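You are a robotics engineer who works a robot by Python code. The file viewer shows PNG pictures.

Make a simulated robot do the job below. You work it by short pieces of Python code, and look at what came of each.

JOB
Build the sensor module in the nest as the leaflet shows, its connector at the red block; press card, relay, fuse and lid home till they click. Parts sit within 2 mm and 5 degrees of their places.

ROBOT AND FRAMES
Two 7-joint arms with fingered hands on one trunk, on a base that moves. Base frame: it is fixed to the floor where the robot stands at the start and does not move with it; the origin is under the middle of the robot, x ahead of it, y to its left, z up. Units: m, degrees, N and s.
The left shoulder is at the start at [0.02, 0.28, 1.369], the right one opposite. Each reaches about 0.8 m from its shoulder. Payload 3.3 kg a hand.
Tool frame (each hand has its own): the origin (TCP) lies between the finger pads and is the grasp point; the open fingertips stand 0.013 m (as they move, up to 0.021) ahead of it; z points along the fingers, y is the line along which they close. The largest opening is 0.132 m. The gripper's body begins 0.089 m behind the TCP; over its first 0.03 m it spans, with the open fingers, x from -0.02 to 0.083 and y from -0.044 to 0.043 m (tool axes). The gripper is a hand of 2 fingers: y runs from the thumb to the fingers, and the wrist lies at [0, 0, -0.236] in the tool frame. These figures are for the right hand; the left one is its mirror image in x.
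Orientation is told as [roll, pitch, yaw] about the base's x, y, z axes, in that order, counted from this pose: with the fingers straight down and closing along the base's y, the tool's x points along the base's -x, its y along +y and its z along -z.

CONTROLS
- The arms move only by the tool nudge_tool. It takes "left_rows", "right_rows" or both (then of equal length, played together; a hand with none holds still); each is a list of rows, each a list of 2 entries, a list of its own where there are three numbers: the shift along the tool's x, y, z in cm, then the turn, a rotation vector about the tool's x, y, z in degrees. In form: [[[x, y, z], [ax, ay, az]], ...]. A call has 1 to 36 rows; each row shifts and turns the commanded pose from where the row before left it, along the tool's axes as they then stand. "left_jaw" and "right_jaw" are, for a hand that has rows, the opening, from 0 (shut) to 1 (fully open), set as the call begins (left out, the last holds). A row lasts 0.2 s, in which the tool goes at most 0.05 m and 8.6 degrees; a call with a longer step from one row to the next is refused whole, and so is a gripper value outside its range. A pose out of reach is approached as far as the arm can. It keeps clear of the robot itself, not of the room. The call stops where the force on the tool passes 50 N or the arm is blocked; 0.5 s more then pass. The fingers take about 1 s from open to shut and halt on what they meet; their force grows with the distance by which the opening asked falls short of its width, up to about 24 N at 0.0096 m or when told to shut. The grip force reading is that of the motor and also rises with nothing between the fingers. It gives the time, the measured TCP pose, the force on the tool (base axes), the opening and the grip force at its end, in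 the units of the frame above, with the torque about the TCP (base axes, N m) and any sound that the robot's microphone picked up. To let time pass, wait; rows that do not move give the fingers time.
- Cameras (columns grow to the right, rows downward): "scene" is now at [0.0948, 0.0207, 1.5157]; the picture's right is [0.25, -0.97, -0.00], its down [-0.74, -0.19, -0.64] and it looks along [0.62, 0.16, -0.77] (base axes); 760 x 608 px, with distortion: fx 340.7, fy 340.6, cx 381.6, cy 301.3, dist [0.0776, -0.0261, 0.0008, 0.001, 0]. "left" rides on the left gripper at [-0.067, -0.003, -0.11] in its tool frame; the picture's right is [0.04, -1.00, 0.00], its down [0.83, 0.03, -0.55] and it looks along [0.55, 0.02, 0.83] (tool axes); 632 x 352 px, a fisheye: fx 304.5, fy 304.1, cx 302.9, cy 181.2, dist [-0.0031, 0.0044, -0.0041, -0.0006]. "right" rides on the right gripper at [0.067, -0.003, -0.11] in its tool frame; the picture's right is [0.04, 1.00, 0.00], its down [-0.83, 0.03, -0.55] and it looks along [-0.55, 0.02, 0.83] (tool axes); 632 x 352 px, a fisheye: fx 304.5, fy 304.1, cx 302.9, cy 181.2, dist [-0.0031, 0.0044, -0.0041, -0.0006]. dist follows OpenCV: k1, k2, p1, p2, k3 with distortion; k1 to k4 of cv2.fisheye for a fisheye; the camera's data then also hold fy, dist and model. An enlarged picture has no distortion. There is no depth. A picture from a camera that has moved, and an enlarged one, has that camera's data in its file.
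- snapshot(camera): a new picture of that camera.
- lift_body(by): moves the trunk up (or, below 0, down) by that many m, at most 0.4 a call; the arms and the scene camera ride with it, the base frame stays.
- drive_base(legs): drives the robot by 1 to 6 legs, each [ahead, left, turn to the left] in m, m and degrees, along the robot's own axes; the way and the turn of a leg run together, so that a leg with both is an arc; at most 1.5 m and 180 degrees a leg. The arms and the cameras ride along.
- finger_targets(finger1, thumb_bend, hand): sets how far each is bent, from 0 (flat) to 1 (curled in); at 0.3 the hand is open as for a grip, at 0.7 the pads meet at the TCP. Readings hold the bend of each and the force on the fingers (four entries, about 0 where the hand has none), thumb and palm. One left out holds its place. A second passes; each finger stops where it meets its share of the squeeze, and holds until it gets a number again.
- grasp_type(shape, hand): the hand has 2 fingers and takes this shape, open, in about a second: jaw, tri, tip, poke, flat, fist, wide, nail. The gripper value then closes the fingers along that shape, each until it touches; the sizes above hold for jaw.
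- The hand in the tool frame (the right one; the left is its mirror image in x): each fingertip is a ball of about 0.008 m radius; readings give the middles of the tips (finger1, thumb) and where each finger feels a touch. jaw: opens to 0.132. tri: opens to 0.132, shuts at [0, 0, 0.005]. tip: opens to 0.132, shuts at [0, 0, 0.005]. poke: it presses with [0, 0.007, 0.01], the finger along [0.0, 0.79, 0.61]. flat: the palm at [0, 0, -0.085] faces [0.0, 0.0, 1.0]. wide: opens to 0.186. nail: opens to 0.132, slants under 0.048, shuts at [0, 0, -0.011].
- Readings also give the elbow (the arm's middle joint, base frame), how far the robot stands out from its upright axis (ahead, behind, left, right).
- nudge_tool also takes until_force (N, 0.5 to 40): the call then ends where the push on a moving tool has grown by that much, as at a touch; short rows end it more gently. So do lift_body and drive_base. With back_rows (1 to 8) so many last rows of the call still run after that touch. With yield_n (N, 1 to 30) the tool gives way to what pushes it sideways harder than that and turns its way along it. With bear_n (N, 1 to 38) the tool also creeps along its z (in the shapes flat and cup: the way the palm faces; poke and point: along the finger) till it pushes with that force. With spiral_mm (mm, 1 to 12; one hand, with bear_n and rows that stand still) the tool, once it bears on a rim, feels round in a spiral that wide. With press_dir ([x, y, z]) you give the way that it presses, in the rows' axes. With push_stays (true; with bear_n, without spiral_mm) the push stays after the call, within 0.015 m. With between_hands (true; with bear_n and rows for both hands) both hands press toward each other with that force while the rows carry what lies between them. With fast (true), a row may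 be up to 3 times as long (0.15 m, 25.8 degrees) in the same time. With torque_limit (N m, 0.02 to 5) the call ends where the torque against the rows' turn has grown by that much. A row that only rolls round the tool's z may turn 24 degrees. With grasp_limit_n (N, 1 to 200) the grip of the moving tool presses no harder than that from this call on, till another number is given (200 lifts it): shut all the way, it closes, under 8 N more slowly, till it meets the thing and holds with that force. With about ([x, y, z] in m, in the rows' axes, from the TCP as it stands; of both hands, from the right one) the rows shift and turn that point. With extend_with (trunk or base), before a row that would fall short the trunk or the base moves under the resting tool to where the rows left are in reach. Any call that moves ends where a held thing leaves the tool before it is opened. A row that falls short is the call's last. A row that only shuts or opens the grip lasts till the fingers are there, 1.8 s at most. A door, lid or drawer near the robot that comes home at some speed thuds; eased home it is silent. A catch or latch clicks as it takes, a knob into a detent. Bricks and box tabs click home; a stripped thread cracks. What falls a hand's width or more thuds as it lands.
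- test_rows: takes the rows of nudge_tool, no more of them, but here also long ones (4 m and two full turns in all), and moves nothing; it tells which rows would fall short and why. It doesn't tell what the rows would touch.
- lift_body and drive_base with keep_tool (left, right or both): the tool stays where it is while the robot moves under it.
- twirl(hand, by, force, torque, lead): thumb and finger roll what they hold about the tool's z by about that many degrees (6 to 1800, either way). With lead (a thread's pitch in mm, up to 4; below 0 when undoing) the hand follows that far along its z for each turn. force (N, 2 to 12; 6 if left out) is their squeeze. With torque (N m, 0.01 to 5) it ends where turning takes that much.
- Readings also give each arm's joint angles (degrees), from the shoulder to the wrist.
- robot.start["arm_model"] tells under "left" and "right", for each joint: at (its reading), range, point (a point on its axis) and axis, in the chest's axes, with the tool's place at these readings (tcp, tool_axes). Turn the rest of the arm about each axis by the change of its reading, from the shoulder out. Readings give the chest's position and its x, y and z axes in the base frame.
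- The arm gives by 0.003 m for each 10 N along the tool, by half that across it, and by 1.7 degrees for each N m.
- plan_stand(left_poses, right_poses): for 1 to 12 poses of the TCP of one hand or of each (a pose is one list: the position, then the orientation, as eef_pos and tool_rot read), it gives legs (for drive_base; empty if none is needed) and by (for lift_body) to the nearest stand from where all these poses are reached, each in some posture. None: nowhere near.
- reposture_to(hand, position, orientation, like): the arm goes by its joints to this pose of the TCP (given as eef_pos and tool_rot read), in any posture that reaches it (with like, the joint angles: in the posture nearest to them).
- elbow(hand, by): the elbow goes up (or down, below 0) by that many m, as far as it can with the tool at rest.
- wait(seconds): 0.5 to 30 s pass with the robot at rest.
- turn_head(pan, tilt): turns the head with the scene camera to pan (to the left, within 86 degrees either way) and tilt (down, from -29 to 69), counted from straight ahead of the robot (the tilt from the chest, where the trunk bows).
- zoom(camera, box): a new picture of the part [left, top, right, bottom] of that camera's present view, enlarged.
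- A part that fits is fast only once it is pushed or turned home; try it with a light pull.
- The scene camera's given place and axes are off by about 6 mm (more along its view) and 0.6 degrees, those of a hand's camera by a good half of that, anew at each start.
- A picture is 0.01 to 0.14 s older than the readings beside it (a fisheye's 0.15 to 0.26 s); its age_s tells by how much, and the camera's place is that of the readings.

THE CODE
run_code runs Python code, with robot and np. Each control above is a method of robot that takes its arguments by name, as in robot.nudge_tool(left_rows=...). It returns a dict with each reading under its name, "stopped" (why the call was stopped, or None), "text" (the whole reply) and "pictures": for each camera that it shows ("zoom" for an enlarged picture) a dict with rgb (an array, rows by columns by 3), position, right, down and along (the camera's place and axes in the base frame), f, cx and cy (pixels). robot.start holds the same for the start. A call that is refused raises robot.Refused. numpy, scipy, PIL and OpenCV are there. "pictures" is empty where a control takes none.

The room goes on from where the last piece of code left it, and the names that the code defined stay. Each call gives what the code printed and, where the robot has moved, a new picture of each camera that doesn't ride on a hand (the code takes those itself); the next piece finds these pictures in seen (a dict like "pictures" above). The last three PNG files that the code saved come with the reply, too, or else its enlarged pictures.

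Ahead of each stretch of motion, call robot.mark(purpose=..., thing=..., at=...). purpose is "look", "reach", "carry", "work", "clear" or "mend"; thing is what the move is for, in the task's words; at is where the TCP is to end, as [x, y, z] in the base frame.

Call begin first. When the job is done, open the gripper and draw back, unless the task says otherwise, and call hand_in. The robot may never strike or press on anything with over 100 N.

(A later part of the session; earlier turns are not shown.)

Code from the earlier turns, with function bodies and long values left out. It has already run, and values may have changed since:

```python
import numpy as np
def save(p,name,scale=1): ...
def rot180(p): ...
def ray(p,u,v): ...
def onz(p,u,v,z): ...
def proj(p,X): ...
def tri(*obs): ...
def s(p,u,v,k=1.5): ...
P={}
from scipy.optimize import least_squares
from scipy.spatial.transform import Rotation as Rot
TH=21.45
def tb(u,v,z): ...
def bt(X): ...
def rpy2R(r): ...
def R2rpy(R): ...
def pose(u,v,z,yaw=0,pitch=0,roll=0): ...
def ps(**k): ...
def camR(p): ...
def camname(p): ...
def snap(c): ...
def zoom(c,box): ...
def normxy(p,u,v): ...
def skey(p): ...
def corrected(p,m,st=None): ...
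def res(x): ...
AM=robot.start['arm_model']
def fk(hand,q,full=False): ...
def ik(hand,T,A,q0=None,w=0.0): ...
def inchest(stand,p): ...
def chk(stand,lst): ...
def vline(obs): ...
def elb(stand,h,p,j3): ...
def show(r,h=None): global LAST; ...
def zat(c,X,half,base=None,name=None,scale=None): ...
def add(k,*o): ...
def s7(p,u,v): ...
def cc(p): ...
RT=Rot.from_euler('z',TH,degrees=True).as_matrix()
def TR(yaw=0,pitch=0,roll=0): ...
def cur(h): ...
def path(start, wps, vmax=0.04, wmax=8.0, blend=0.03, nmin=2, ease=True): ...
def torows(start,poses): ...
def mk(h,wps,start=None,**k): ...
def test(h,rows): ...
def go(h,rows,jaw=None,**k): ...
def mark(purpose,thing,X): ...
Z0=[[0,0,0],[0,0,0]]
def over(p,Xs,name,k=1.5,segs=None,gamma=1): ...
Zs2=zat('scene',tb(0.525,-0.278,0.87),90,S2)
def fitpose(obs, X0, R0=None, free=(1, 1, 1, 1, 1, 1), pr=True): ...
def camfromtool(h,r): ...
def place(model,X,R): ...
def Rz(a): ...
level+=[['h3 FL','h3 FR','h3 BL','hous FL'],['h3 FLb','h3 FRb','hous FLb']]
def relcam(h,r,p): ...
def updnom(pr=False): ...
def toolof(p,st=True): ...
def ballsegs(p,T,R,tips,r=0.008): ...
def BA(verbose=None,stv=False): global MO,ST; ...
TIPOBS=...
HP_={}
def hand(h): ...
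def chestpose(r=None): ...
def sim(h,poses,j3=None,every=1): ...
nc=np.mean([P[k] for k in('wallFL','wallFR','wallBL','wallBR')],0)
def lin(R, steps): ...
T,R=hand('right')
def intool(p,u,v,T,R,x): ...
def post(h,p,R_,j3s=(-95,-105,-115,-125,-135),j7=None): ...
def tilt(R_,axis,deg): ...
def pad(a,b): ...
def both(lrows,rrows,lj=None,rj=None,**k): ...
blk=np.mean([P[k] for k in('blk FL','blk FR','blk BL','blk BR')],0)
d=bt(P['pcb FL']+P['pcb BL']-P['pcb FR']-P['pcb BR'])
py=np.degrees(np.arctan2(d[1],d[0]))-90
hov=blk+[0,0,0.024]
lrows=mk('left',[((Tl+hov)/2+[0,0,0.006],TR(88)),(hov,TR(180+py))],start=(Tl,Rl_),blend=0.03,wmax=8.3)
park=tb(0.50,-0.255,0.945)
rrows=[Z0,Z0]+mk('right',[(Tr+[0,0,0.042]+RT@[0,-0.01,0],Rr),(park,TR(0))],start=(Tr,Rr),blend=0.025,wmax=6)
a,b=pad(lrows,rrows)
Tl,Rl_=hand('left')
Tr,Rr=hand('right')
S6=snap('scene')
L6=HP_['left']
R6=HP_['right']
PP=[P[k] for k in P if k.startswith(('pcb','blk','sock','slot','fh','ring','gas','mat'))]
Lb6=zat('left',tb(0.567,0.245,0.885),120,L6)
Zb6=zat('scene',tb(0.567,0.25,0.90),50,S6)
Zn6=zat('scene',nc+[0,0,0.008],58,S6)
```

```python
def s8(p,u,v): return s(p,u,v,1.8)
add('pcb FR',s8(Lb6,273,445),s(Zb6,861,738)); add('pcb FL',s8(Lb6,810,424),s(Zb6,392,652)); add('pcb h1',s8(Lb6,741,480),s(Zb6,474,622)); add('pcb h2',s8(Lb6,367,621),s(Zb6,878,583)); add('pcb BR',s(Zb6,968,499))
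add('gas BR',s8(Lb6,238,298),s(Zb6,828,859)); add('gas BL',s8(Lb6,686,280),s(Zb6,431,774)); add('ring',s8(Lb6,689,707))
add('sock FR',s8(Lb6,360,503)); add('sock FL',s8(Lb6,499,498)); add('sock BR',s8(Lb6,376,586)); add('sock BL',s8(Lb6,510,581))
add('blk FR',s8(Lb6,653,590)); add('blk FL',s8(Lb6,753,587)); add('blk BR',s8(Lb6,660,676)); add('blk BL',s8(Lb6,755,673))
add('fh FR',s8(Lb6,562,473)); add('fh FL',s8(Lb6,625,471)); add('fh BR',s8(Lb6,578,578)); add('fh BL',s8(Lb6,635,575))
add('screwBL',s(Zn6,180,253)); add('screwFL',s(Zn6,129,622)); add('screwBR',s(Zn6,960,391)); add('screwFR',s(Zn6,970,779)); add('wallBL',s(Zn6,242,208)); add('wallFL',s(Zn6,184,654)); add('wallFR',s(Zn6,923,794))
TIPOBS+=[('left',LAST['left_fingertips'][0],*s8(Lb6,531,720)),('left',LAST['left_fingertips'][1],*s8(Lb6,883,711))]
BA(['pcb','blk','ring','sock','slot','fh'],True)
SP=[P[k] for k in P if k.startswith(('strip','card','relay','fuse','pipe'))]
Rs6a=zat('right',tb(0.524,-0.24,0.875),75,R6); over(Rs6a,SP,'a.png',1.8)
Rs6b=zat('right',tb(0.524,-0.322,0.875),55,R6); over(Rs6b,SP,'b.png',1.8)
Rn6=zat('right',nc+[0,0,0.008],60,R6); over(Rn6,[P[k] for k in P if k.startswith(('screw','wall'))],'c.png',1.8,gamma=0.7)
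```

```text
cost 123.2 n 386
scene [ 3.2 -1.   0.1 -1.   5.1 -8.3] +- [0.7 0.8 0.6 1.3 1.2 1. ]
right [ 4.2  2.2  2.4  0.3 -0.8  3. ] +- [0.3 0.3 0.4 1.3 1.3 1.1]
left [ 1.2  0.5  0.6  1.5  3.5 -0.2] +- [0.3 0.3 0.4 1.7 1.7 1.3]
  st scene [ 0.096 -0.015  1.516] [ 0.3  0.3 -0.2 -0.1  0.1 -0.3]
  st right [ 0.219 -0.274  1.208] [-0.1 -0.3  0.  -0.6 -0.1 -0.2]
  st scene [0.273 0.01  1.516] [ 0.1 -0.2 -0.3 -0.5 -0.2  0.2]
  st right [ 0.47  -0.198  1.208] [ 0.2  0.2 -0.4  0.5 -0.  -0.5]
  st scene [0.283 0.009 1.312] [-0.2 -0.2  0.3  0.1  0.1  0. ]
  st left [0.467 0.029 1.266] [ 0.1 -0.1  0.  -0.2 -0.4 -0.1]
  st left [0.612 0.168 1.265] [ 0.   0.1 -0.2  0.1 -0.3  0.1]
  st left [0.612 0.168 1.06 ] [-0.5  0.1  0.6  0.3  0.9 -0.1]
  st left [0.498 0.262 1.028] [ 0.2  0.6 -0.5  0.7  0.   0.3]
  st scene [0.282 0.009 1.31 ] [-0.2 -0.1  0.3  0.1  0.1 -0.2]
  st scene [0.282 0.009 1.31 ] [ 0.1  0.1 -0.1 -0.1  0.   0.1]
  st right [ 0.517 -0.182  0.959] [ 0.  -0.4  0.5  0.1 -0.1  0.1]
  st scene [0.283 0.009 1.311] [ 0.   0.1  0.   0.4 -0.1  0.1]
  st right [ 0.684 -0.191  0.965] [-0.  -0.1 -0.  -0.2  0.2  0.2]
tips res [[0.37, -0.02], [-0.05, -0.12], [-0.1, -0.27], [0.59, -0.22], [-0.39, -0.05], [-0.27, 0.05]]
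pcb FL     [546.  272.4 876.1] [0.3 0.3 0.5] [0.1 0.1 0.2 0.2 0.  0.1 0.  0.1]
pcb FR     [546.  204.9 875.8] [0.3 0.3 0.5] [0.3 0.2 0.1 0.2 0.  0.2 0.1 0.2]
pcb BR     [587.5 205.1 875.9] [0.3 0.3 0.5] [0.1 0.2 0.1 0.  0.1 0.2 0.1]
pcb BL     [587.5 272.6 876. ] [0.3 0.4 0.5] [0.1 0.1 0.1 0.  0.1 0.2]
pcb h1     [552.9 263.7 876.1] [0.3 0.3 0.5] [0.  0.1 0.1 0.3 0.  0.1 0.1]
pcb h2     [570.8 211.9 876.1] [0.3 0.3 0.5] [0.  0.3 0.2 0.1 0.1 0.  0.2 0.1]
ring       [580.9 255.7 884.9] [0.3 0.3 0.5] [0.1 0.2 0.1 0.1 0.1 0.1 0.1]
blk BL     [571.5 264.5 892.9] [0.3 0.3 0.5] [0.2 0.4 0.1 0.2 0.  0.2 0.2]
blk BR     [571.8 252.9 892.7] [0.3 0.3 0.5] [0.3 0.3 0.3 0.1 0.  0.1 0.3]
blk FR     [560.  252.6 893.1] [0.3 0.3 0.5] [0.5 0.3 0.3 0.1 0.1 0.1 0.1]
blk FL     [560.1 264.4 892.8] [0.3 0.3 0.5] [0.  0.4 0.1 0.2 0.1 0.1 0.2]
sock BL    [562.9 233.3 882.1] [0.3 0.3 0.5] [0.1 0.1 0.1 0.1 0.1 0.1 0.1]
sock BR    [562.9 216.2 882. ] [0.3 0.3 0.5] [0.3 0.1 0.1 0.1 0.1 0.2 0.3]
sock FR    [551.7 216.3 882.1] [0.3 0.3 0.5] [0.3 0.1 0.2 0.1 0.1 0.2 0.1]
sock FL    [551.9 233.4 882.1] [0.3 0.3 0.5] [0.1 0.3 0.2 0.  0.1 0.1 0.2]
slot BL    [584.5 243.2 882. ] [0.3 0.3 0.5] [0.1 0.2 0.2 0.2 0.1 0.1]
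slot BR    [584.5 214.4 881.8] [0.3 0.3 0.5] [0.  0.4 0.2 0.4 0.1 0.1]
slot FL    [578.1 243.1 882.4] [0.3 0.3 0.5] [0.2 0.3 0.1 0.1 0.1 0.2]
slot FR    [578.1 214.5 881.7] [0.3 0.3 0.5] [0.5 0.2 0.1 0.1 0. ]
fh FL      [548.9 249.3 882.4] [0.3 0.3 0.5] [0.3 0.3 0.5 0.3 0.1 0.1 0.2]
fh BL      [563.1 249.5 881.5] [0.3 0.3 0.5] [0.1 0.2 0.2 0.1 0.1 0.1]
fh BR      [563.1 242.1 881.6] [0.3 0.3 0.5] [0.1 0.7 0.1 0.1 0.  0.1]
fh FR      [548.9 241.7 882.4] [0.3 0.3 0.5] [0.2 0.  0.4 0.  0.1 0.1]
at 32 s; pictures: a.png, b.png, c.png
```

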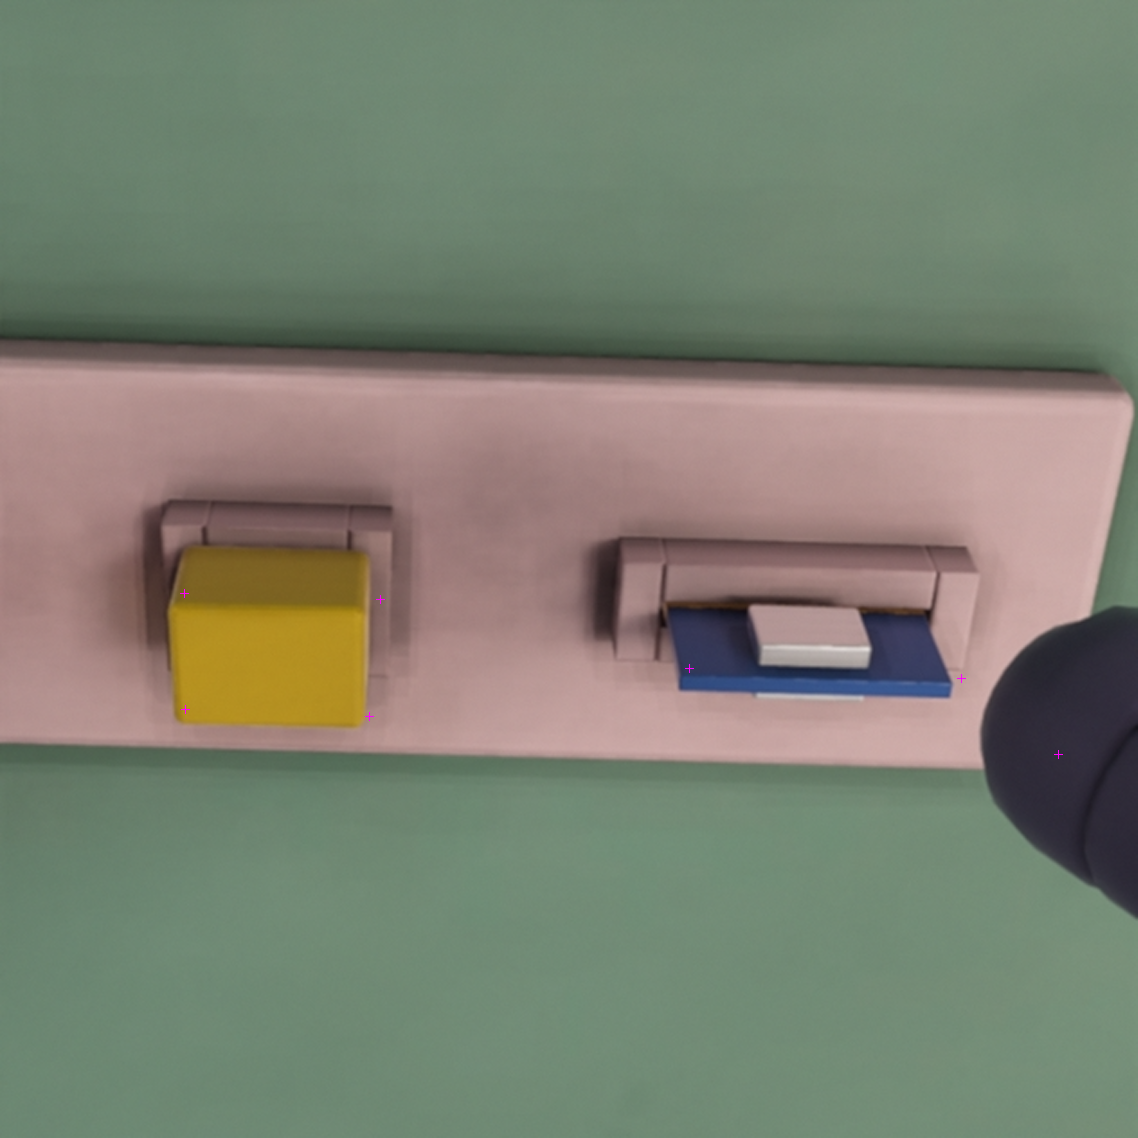

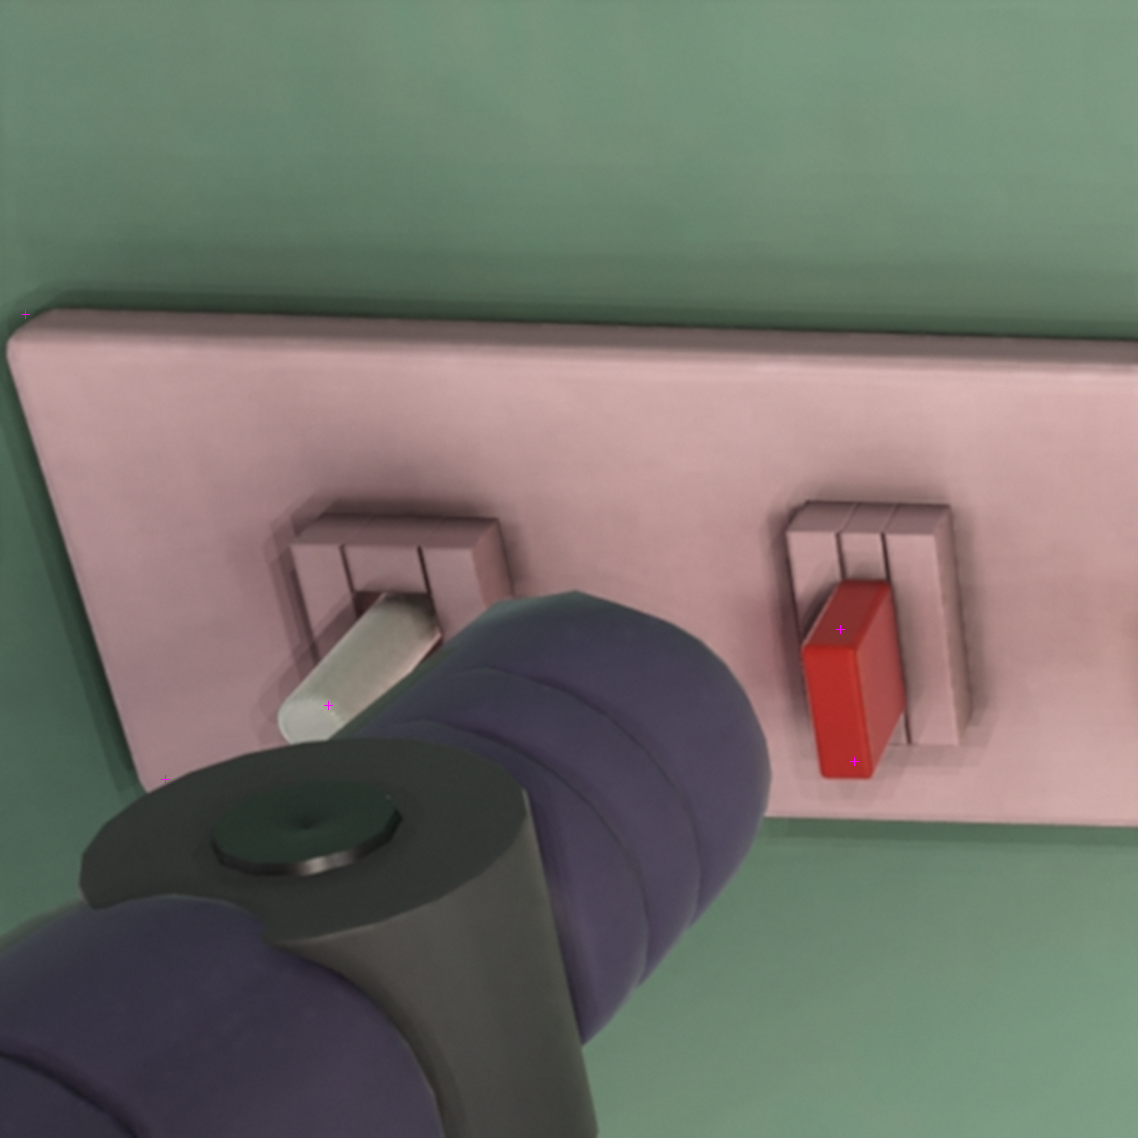

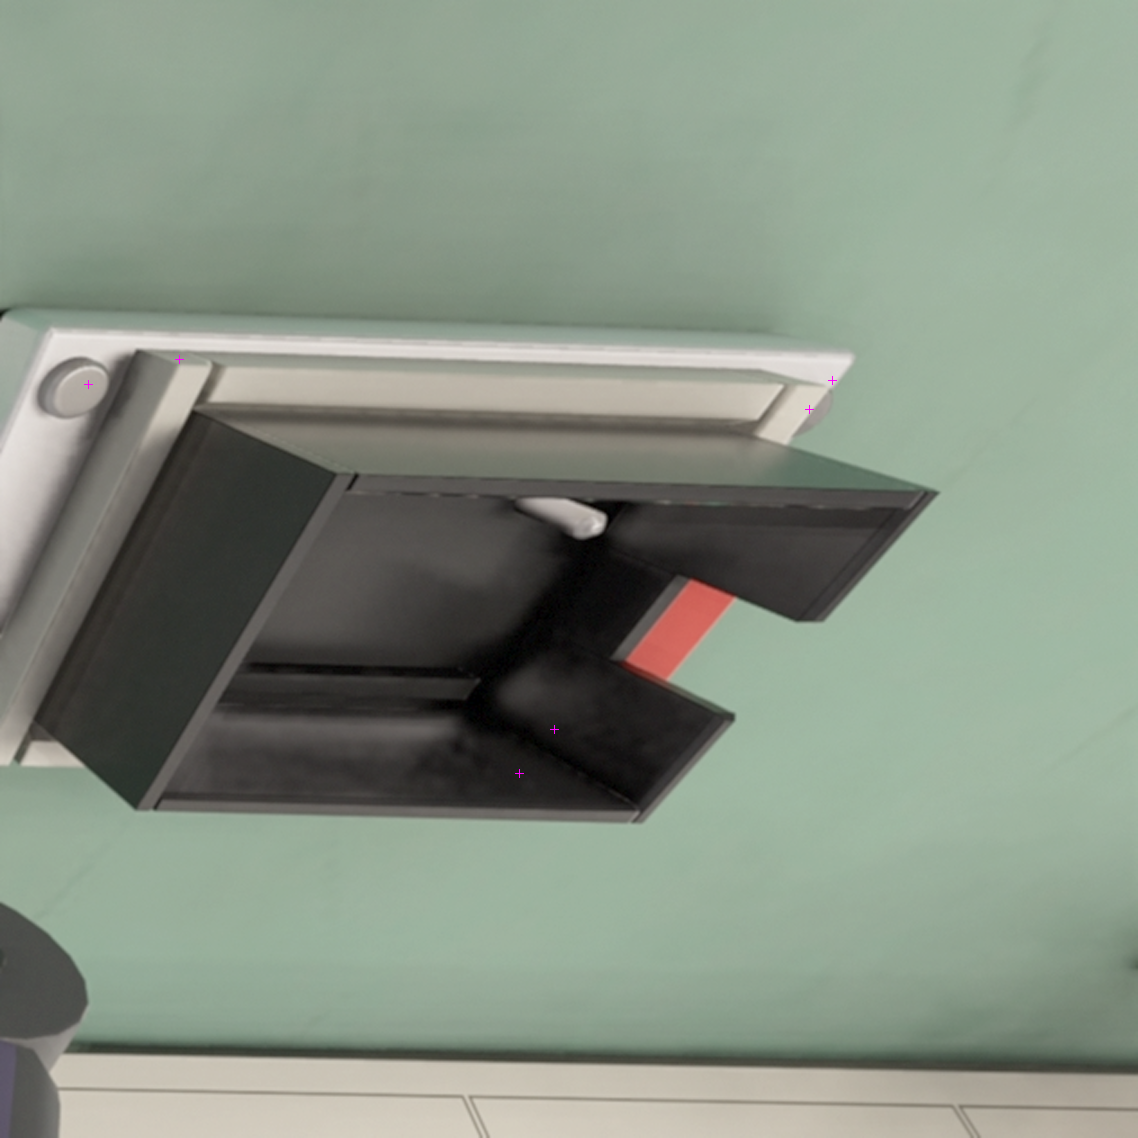

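```python
add('card L',s8(Rs6a,951,689)); add('card R',s8(Rs6a,679,683)); add('relay BL',s8(Rs6a,364,728)); add('relay BR',s8(Rs6a,176,723)); add('relay FL',s8(Rs6a,368,610)); add('relay FR',s8(Rs6a,170,604))
add('fuse B',s8(Rs6b,846,778)); add('fuse F',s8(Rs6b,832,646)); add('pipe top',s8(Rs6b,308,722))
add('screwFR',s8(Rn6,83,390)); add('wallFR',s8(Rn6,178,363)); add('wallFL',s8(Rn6,829,387))
add('n FR',s(Zn6,914,655),s8(Rn6,337,473)); add('n FL',s(Zn6,267,537),s8(Rn6,939,492)); add('n BL',s(Zn6,307,177),s8(Rn6,641,823)); add('n BR',s(Zn6,907,278),s8(Rn6,135,809))
add('n pin1',s(Zn6,401,529),s8(Rn6,595,526)); add('n railBL',s(Zn6,355,353),s8(Rn6,480,680)); add('n notchB',s(Zn6,280,360),s8(Rn6,625,660))
add('hcard FL',s(Zs2,213,406),s8(Rs6a,980,573)); add('hcard FR',s(Zs2,375,434),s8(Rs6a,619,562)); add('hcard FLb',s(Zs2,198,417),s8(Rs6a,967,548))
add('shield R',s(Zs2,337,391),s8(Rs6a,759,645)); add('shield L',s(Zs2,290,383),s8(Rs6a,869,647)); add('shield Rb',s(Zs2,321,409),s8(Rs6a,748,606))
add('relay FLb',s(Zs2,498,461),s8(Rs6a,366,551)); add('fuse FLb',s(Zs2,730,500),s8(Rs6b,890,582))
level+=[['n FR','n FL','n BL','n BR']]
BA(['n ','card','relay','fuse','pipe','hcard','shield','strip','screw'])
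Tl,Rl_=toolof(L6); print('L',bt(Tl),R2rpy(Rl_)-[0,0,TH],LAST['left_fingertips'])
for x in(0.0095,0.0105):
  print('DIP f',intool(*s8(Lb6,329,737),Tl,Rl_,-x),'th',intool(*s8(Lb6,1027,734),Tl,Rl_,-x),'| scene f',intool(*s(Zb6,656,397),Tl,Rl_,-x),'th',intool(*s(Zb6,177,298),Tl,Rl_,-x),'PIP f',intool(*s(Zb6,680,250),Tl,Rl_,-x))
print('pin2',bt(onz(*s(cc(Zn6),793,481),P['n pin1'][2])))
```

```text
cost 135.7 n 428
scene [ 3.2 -0.9 -0.  -0.6  5.1 -8.9] +- [0.7 0.8 0.5 1.3 1.2 1. ]
right [ 4.2  2.1  2.5 -0.1 -0.3  2.8] +- [0.3 0.3 0.4 1.3 1.2 1. ]
left [ 1.2  0.5  0.6  1.8  3.8 -0.5] +- [0.3 0.3 0.4 1.7 1.7 1.3]
  st right [ 0.434 -0.258  1.055] [-0.5  0.2 -0.6  0.4  0.9 -0.1]
  st left [0.612 0.168 1.06 ] [-0.5  0.1  0.6  0.3  0.9 -0. ]
  st left [0.498 0.262 1.028] [ 0.2  0.5 -0.5  0.6 -0.   0.3]
  st right [ 0.517 -0.182  0.959] [ 0.2 -0.4  0.6  0.2 -0.1  0. ]
tips res [[0.29, 0.0], [-0.05, -0.08], [-0.1, -0.3], [0.57, -0.2], [-0.38, -0.06], [-0.27, 0.05]]
strip FL   [ 504.7 -187.4  866. ] [0.4 0.4 0.5] [0.5 0.6 0.4 0.3]
strip BL   [ 544.1 -187.6  866.3] [0.4 0.4 0.5] [0.3 0.4 0.2 0.3]
strip BR   [ 545.9 -366.6  866.3] [0.6 0.5 0.5] [0.2 0.5 0.9 0.3]
strip FR   [ 506.5 -366.8  866.1] [0.6 0.5 0.5] [0.3 0.4 1.3 0.4]
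pipe top   [ 525.3 -339.2  890.6] [0.6 0.4 0.8] [0.3 0.1 0.3 0.4 0.4 0.2]
screwFL    [483.5  -2.  875.9] [0.3 0.3 0.5] [0.2 0.2 0.1 0.1 0.2 0.2 0.1]
screwBL    [541.4  -1.4 876.1] [0.3 0.3 0.5] [0.4 0.3 0.1 0.1 0.2 0.1 0.1]
screwFR    [ 484.4 -113.8  876. ] [0.3 0.3 0.5] [0.2 1.3 0.  0.1 0.1 0.1 0.1]
screwBR    [ 542.3 -113.3  876. ] [0.4 0.3 0.5] [0.2 0.1 0.  0.1 0.1]
card L     [ 524.5 -205.4  887.8] [0.4 0.3 0.6] [0.2 0.3 0.3 0.4 0.3 0.1]
card R     [ 524.6 -229.3  888. ] [0.4 0.3 0.6] [0.3 0.4 0.1 0.2 0.  0.1]
relay BL   [ 530.5 -256.8  887.8] [0.5 0.3 0.7] [0.2 0.5 0.1 0.3 0.1]
relay BR   [ 530.8 -273.4  887.5] [0.5 0.3 0.7] [0.2 0.5 0.2 0.2 0.1]
relay FR   [ 519.1 -273.4  887.8] [0.6 0.3 0.9] [0.3 0.3 0.3 0.1]
relay FL   [ 518.8 -256.6  888.1] [0.5 0.3 0.8] [0.6 0.2 0.6 0. ]
fuse B     [ 530.7 -303.2  886.4] [0.6 0.4 0.8] [0.4 0.3 0.2 0.4 0.1]
fuse F     [ 519.7 -302.7  887.1] [0.7 0.4 1.1] [0.1 0.3 0.3 0.1]
n FR       [485.7 -98.9 905.4] [0.4 0.4 0.5] [0.1 0.1]
n FL       [485.  -17.2 905.3] [0.4 0.4 0.5] [0.  0.1]
n BL       [539.8 -16.6 905.2] [0.4 0.4 0.5] [0.1 0.3]
n BR       [540.5 -98.3 905.4] [0.4 0.4 0.5] [0.1 0.2]
n pin1     [498.6 -35.8 887.3] [0.4 0.4 0.7] [0.1 0.4]
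n railBL   [528.  -27.7 880.7] [0.4 0.4 0.7] [0.2 0.5]
n notchB   [519.9 -16.9 888.8] [0.4 0.4 0.7] [0.  0.1]
hcard FL   [ 519.  -201.2  875.4] [0.4 0.4 0.8] [0. 0.]
hcard FR   [ 520.1 -234.   873.8] [0.5 0.4 1. ] [0.4 0. ]
hcard FLb  [ 519.6 -201.   868.8] [0.4 0.4 0.8] [0.1 0. ]
shield R   [ 522.5 -222.1  884.6] [0.5 0.4 0.9] [0.2 0. ]
shield L   [ 521.9 -212.6  885.4] [0.5 0.4 0.8] [0.2 0. ]
shield Rb  [ 522.3 -222.3  877.1] [0.5 0.4 0.9] [0.2 0. ]
relay FLb  [ 519.4 -257.2  874.8] [0.6 0.4 1.1] [0.2 0. ]
fuse FLb   [ 520.1 -301.2  875.2] [0.9 0.4 1.6] [0.1 0. ]
L [0.5658 0.2589 0.9172] [   0.2047    0.1004 -180.0298] [[0.0005, 0.0196, 0.0052], [0.0003, -0.019, 0.0039]]
DIP f [ -9.5  34.2 -14. ] th [ -9.5 -29.3 -17.7] | scene f [ -9.5  34.9 -13.7] th [ -9.5 -29.1 -17.5] PIP f [ -9.5  46.  -44.2]
DIP f [-10.5  33.5 -15.7] th [-10.5 -28.8 -19.3] | scene f [-10.5  35.7 -15.1] th [-10.5 -28.  -18.9] PIP f [-10.5  46.8 -45.5]
pin2 [ 0.5168 -0.0876  0.8873]
at 32 s; pictures: none, as the robot has not moved
```

```python
blk=np.mean([P[k] for k in('blk FL','blk FR','blk BL','blk BR')],0)
tg=blk+RT@[0.0007,0,0.0021]; mark('reach','board',tg)
r=go('left',mk('left',[(tg,TR(180))],start=(Tl,Rl_),vmax=0.01))
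Tl,Rl_=hand('left'); print('L',bt(Tl),R2rpy(Rl_)-[0,0,TH],'aim',bt(tg))
L7=HP_['left']; PP=[P[k] for k in P if k.startswith(('pcb','blk','sock','slot','fh','ring','gas','mat'))]
Lb7=zat('left',tb(0.567,0.245,0.885),120,L7); over(Lb7,PP,'a.png',1.8,segs=ballsegs(Lb7,Tl,Rl_,LAST['left_fingertips']))
S7=snap('scene'); Zb7=zat('scene',tb(0.567,0.25,0.89),45,S7); over(Zb7,PP,'b.png',segs=ballsegs(Zb7,Tl,Rl_,LAST['left_fingertips']))
```

```text
t 33.6 stopped: None
  left tab [0.5661 0.26   0.8968] rot [  -0.2    -0.1  -180.05] F [0.4, 0.4, -0.2] M [-0.02, 0.01, 0.01] w 0.0227 gf 0.1
    q [118.9, 38.1, -120.3, 112.2, -70.5, 14.4, 74.2] elbow [0.4511 0.418  1.264 ] tips [[0.0005, 0.0196, 0.0052], [0.0003, -0.019, 0.0039]]
   ["left joints allow a turn about the tool's z of: [250.0, -100.0]", 'stops so far: 1']
   chest [ 0.1881 -0.0057  1.1634]
L [0.5671 0.2586 0.8972] [  -0.2765   -0.0933 -179.9211] aim [0.5666 0.2586 0.895 ]
at 34 s; pictures: scene, a.png, b.png
```

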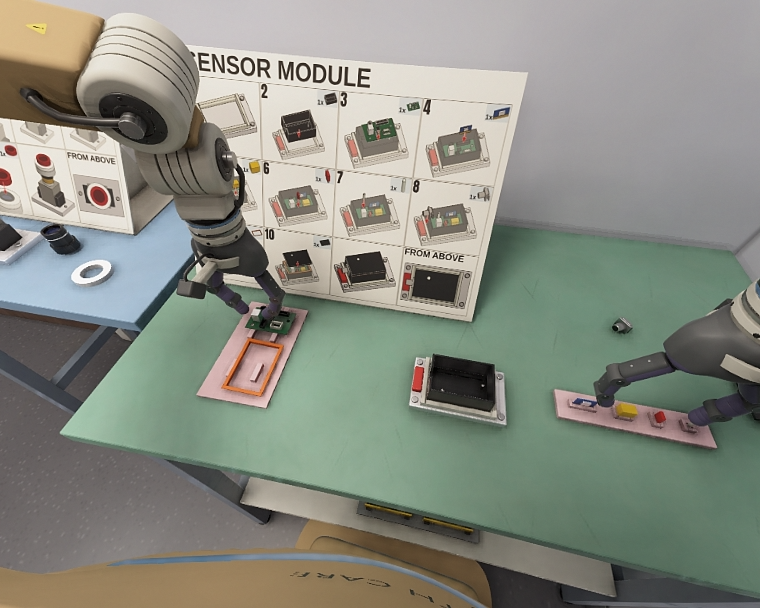

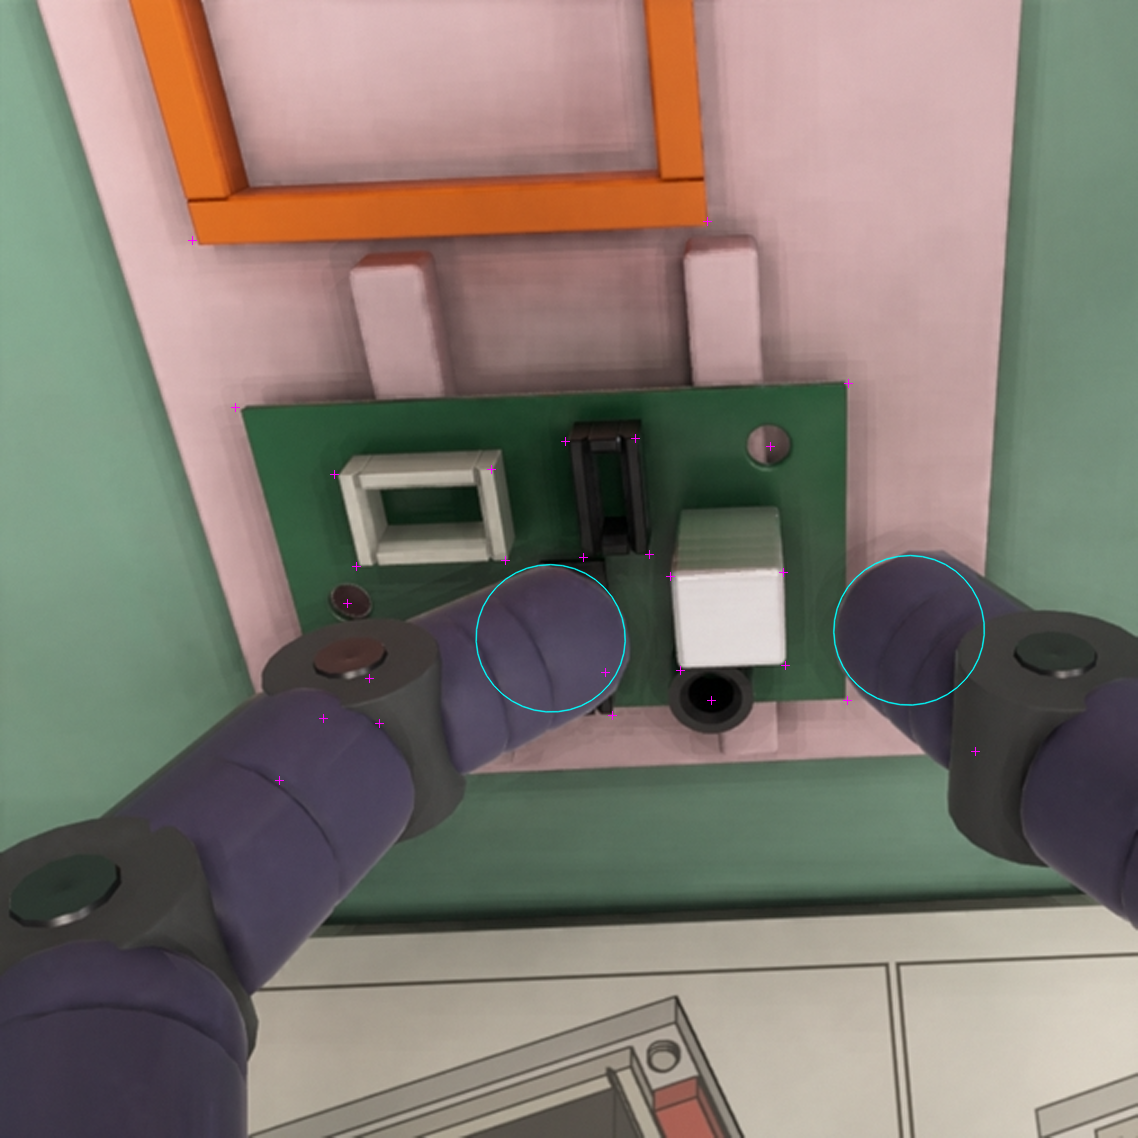

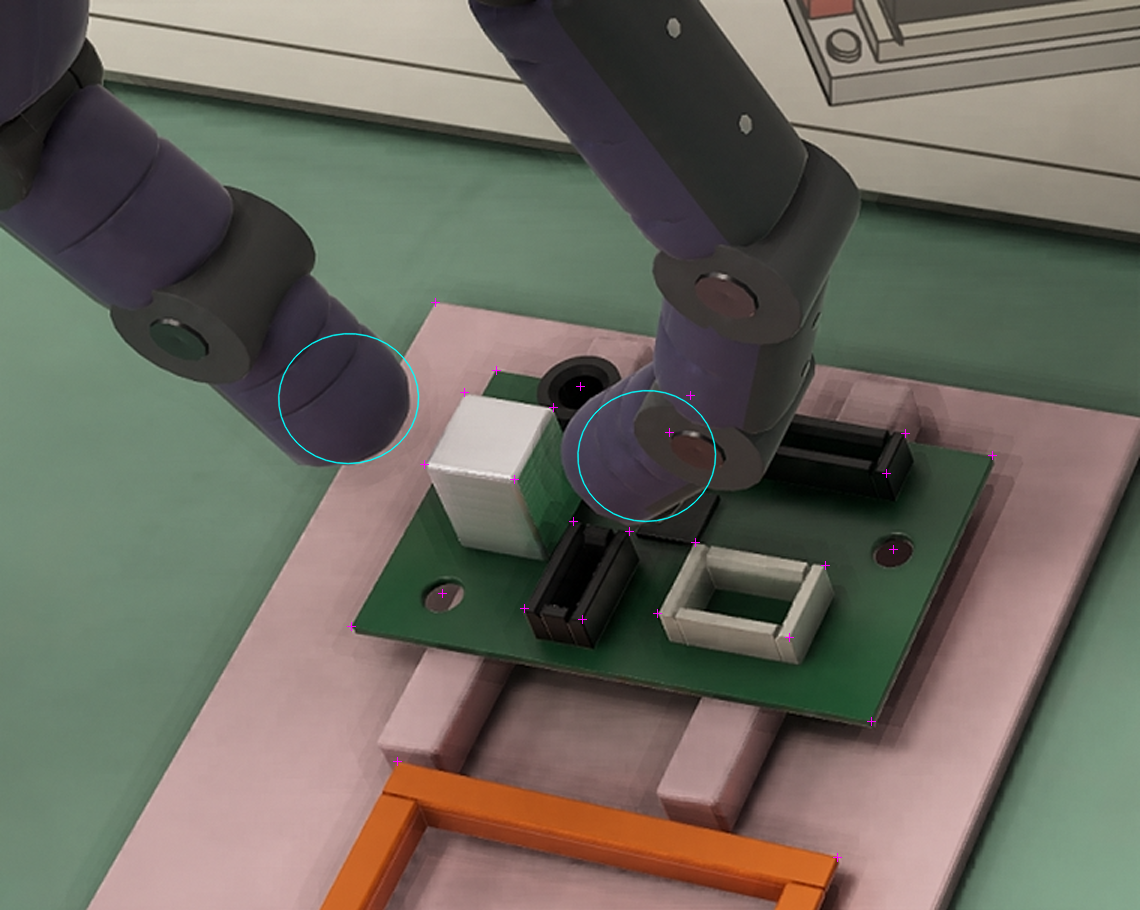

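```python
add('pcb FR',s8(Lb7,242,409)); add('pcb FL',s8(Lb7,848,383)); add('pcb h1',s8(Lb7,769,445)); add('pcb h2',s8(Lb7,351,602)); add('pcb BL',s8(Lb7,846,698))
add('gas BR',s8(Lb7,199,244)); add('gas BL',s8(Lb7,706,225)); add('ring',s8(Lb7,711,697)); add('sock FR',s8(Lb7,338,475)); add('sock BR',s8(Lb7,360,565)); add('blk FL',s8(Lb7,784,570)); add('blk BL',s8(Lb7,786,664))
BA(['blk'])
Tl,Rl_=toolof(L7); blk=np.mean([P[k] for k in('blk FL','blk FR','blk BL','blk BR')],0); tg=blk+RT@[0.0007,0,0.0019]; d=bt(tg-Tl)*1000; print(bt(Tl),d)
r=go('left',lin(Rl_,[d*0.6,d*0.4]))
Tl,Rl_=hand('left'); print('L',bt(Tl),R2rpy(Rl_)-[0,0,TH],'aim',bt(tg))
```

```text
cost 140.7 n 440
scene [ 3.2 -0.8  0.1 -0.6  5.2 -9. ] +- [0.7 0.8 0.5 1.3 1.2 0.9]
right [ 4.2  2.   2.5 -0.2 -0.4  2.8] +- [0.3 0.3 0.4 1.3 1.2 1. ]
left [ 1.1  0.5  0.3  1.8  4.2 -0.1] +- [0.3 0.3 0.4 1.6 1.6 1.2]
  st right [ 0.434 -0.258  1.055] [-0.5  0.2 -0.6  0.4  0.9 -0.2]
  st left [0.498 0.262 1.028] [ 0.4  0.6 -0.7  0.7 -0.   0.4]
  st left [0.5   0.261 1.007] [-0.2 -0.1  0.6 -0.  -0.1 -0.3]
  st right [ 0.517 -0.182  0.959] [ 0.2 -0.4  0.6  0.1 -0.1  0. ]
tips res [[0.29, 0.03], [-0.02, -0.05], [0.01, -0.27], [0.46, -0.21], [-0.33, -0.05], [-0.29, 0.06]]
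blk BL     [571.7 264.5 892.7] [0.3 0.3 0.5] [0.2 0.4 0.2 0.2 0.1 0.2 0.3 0. ]
blk BR     [571.9 252.9 892.5] [0.3 0.3 0.5] [0.3 0.3 0.3 0.1 0.  0.1 0.3]
blk FR     [560.2 252.6 892.8] [0.3 0.3 0.5] [0.5 0.3 0.3 0.1 0.1 0.1 0.1]
blk FL     [560.2 264.5 892.6] [0.3 0.3 0.5] [0.  0.4 0.2 0.2 0.1 0.1 0.2 0.1]
[0.5669 0.2586 0.8978] [-0.2269  0.0165 -3.248 ]
t 34.2 stopped: None
  left tab [0.5654 0.2594 0.8941] rot [  -0.2    -0.2  -180.05] F [0.4, -0.9, 0.5] M [-0.02, 0.01, -0.04] w 0.0231 gf 0.2
    q [118.5, 38.2, -120.3, 112.3, -70.3, 13.9, 74.3] elbow [0.4537 0.4236 1.2609] tips [[0.0005, 0.0196, 0.0052], [0.0003, -0.019, 0.0039]]
   ["left joints allow a turn about the tool's z of: [250.0, -100.0]", 'stops so far: 1']
   chest [ 0.1879 -0.0057  1.1634]
L [0.5664 0.2579 0.8942] [  -0.2588   -0.0277 -179.9793] aim [0.5667 0.2586 0.8945]
at 34 s; pictures: scene
```

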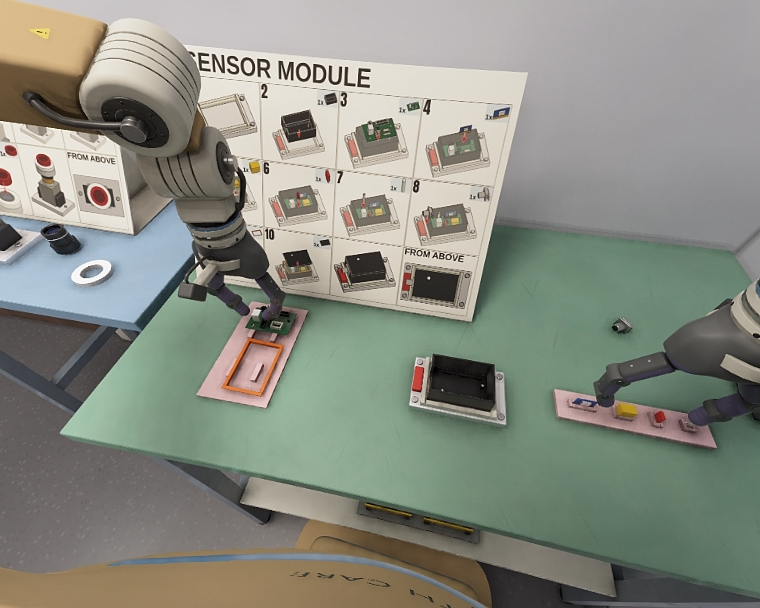

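```python
r=go('left',[Z0],jaw=0.0,grasp_limit_n=10)
print({k:v for k,v in r.items() if k.startswith('left') and ('force' in k or 'touch' in k)})
Tl,Rl_=hand('left'); print('L',bt(Tl),R2rpy(Rl_)-[0,0,TH])
L8=HP_['left']; PP=[P[k] for k in P if k.startswith(('pcb','blk','sock','slot','fh','ring','gas','mat'))]
Lb8=zat('left',tb(0.567,0.245,0.885),120,L8); over(Lb8,PP,'a.png',1.8,segs=ballsegs(Lb8,Tl,Rl_,LAST['left_fingertips']))
S8=snap('scene'); Zb8=zat('scene',tb(0.567,0.25,0.89),45,S8); over(Zb8,PP,'b.png')
```

```text
t 35.5 stopped: None
  left tab [0.5661 0.2588 0.8943] rot [  -0.1    -0.2  -179.95] F [-0.3, 0.0, 2.6] M [-0.08, -0.03, 0.01] w 0.0137 gf 10.3
    q [118.5, 38.2, -120.3, 112.3, -70.2, 14.0, 74.2] elbow [0.454  0.4234 1.2601] tips [[0.0, 0.014, 0.0055], [0.0004, -0.0135, 0.0038]]
   ["left joints allow a turn about the tool's z of: [250.0, -100.0]", 'stops so far: 1']
   chest [ 0.1879 -0.0058  1.1634]
{'left_force': [-0.3, 0.0, 2.6], 'left_mean force': [0.09, -0.31, 1.32], 'left_finger_force': 10.3, 'left_finger forces': [8.8, 0.1, 0.1, 0.0, 8.5, 0.0], 'left_touch': [[-0.0044, 0.0126, 0.014], [-0.0001, -0.0082, 0.0036]]}
L [0.5667 0.2578 0.8946] [  -0.1044   -0.0338 -179.9356]
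at 36 s; pictures: scene, a.png, b.png
```

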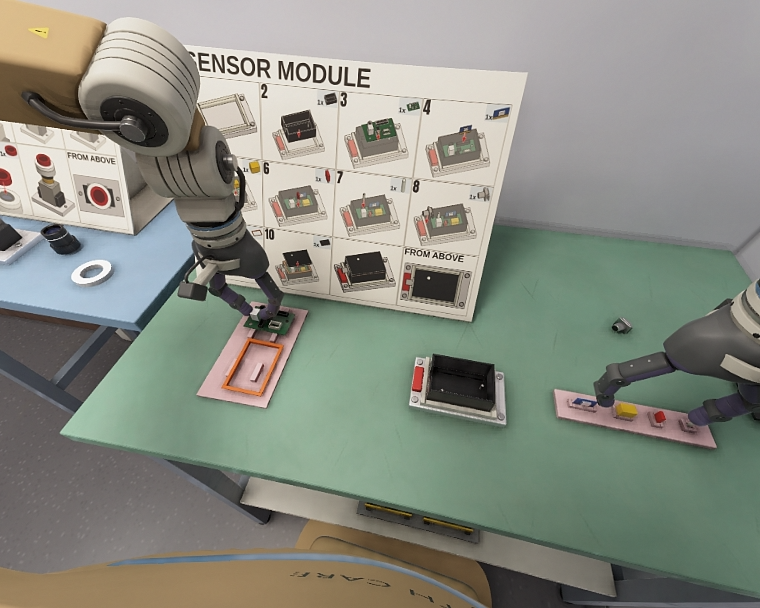

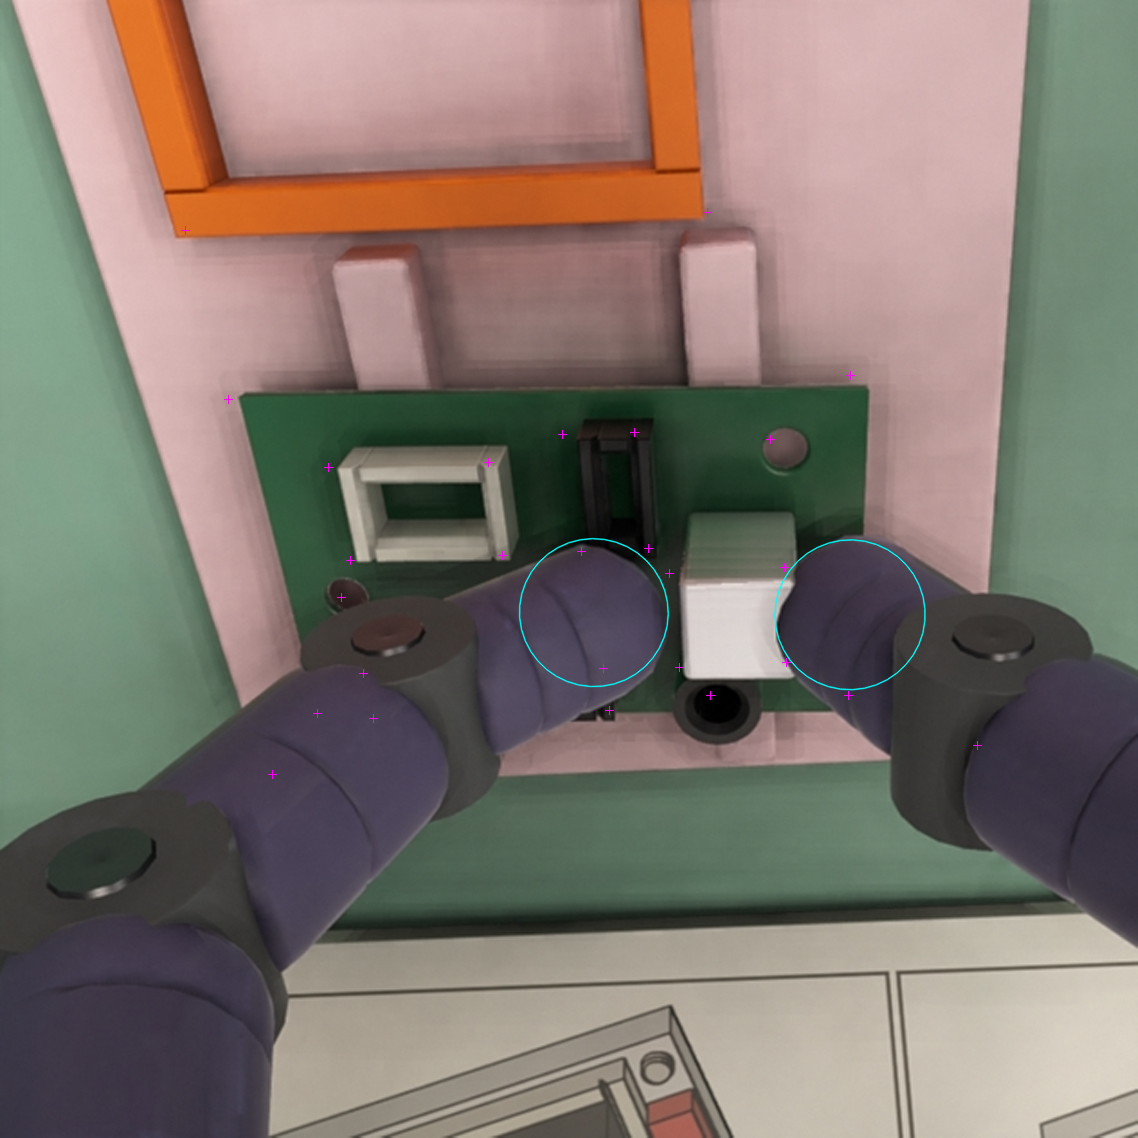

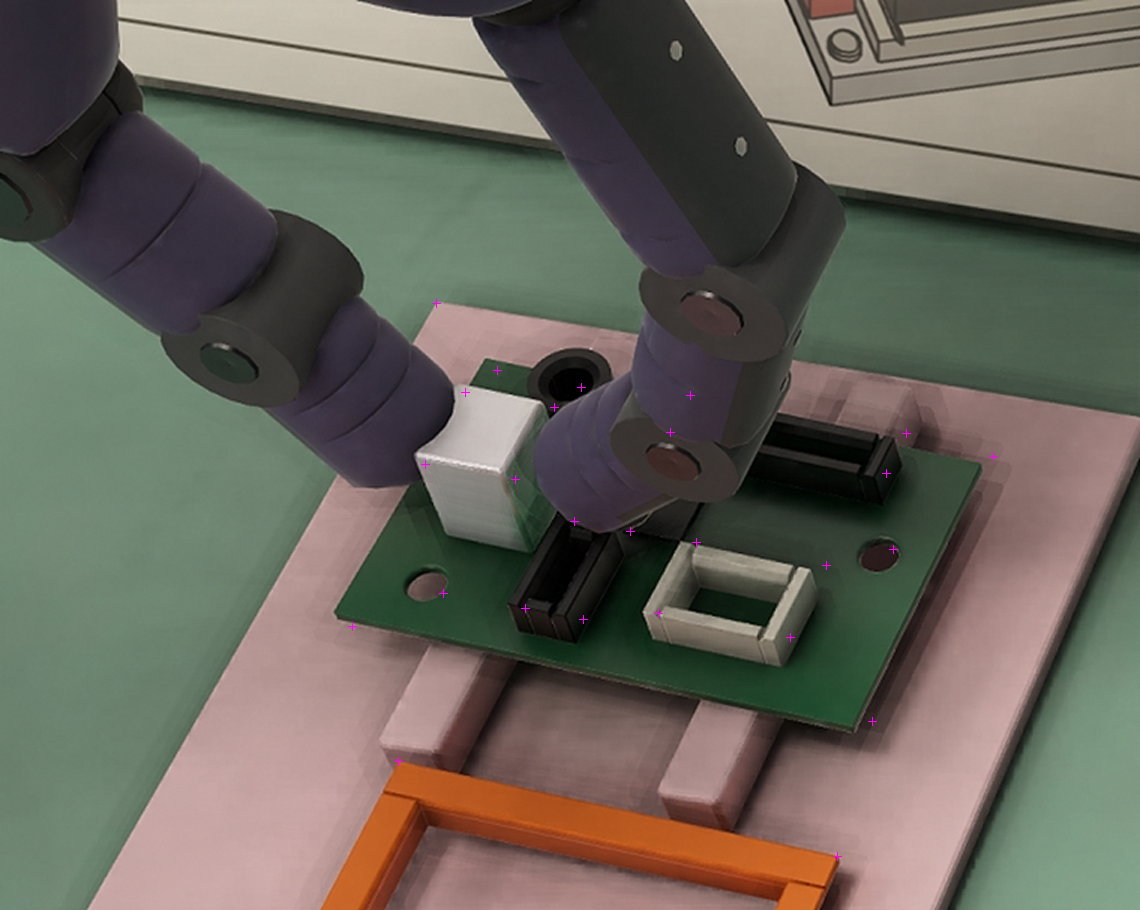

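```python
mark('mend','board',Tl+[0,0,0.002])
r=go('left',[Z0]+lin(Rl_,[(0.8,0.6,1.3),(0.8,0.6,1.3)]),jaw=0.15)
Tl,Rl_=hand('left'); print('L',bt(Tl),R2rpy(Rl_)-[0,0,TH])
L9=HP_['left']
Lb9=zat('left',tb(0.567,0.245,0.885),120,L9); over(Lb9,PP,'a.png',1.8,segs=ballsegs(Lb9,Tl,Rl_,LAST['left_fingertips']))
S9=snap('scene'); Zb9=zat('scene',tb(0.567,0.25,0.89),45,S9); over(Zb9,PP,'b.png')
# board model (mm, x=u, y=v, origin at the middle of its top face)
pc0=np.mean([P[k] for k in('pcb FL','pcb FR','pcb BL','pcb BR')],0)
BM={k:tuple(np.round(bt(P[k]-pc0)*1000,2)) for k in P if k.startswith(('pcb','blk','sock','slot','fh','ring'))}; print(BM)
```

```text
t 37.0 stopped: None
  left tab [0.5678 0.2608 0.8972] rot [  -0.3    -0.1  -179.95] F [-0.2, -1.1, -0.7] M [0.0, -0.02, 0.01] w 0.021 gf 0.2
    q [118.8, 38.2, -120.3, 111.9, -70.6, 14.3, 73.8] elbow [0.4521 0.4192 1.2628] tips [[-0.0003, 0.0161, 0.0053], [0.0009, -0.0184, 0.0032]]
   ["left joints allow a turn about the tool's z of: [250.0, -100.0]", 'stops so far: 1']
   chest [ 0.1881 -0.0057  1.1634]
L [0.5677 0.2601 0.8971] [  -0.2587   -0.0053 -179.9501]
{'pcb FL': (np.float64(-20.8), np.float64(33.69), np.float64(0.13)), 'pcb FR': (np.float64(-20.7), np.float64(-33.89), np.float64(-0.13)), 'pcb BR': (np.float64(20.79), np.float64(-33.63), np.float64(-0.05)), 'pcb BL': (np.float64(20.71), np.float64(33.82), np.float64(0.05)), 'pcb h1': (np.float64(-13.94), np.float64(24.88), np.float64(0.19)), 'pcb h2': (np.float64(4.08), np.float64(-26.89), np.float64(0.12)), 'ring': (np.float64(14.15), np.float64(16.91), np.float64(8.91)), 'blk BL': (np.float64(4.76), np.float64(25.75), np.float64(16.96)), 'blk BR': (np.float64(4.99), np.float64(14.17), np.float64(16.77)), 'blk FR': (np.float64(-6.74), np.float64(13.9), np.float64(17.14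)), 'blk FL': (np.float64(-6.69), np.float64(25.74), np.float64(16.85)), 'sock BL': (np.float64(-3.88), np.float64(-5.49), np.float64(6.13)), 'sock BR': (np.float64(-3.88), np.float64(-22.52), np.float64(6.08)), 'sock FR': (np.float64(-15.05), np.float64(-22.47), np.float64(6.22)), 'sock FL': (np.float64(-14.92), np.float64(-5.41), np.float64(6.14)), 'slot BL': (np.float64(17.74), np.float64(4.46), np.float64(6.02)), 'slot BR': (np.float64(17.8), np.float64(-24.38), np.float64(5.87)), 'slot FL': (np.float64(11.35), np.float64(4.35), np.float64(6.41)), 'slot FR': (np.float64(11.33), np.float64(-24.29), np.float64(5.78)), 'fh FL': (np.float64(-17.85), np.float64(10.53), np.float64(6.43)), 'fh BL': (np.float64(-3.67), np.float64(10.78), np.float64(5.54)), 'fh BR': (np.float64(-3.65), np.float64(3.32), np.float64(5.64)), 'fh FR': (np.float64(-17.87), np.float64(2.97), np.float64(6.43))}
at 37 s; pictures: scene, a.png, b.png
```

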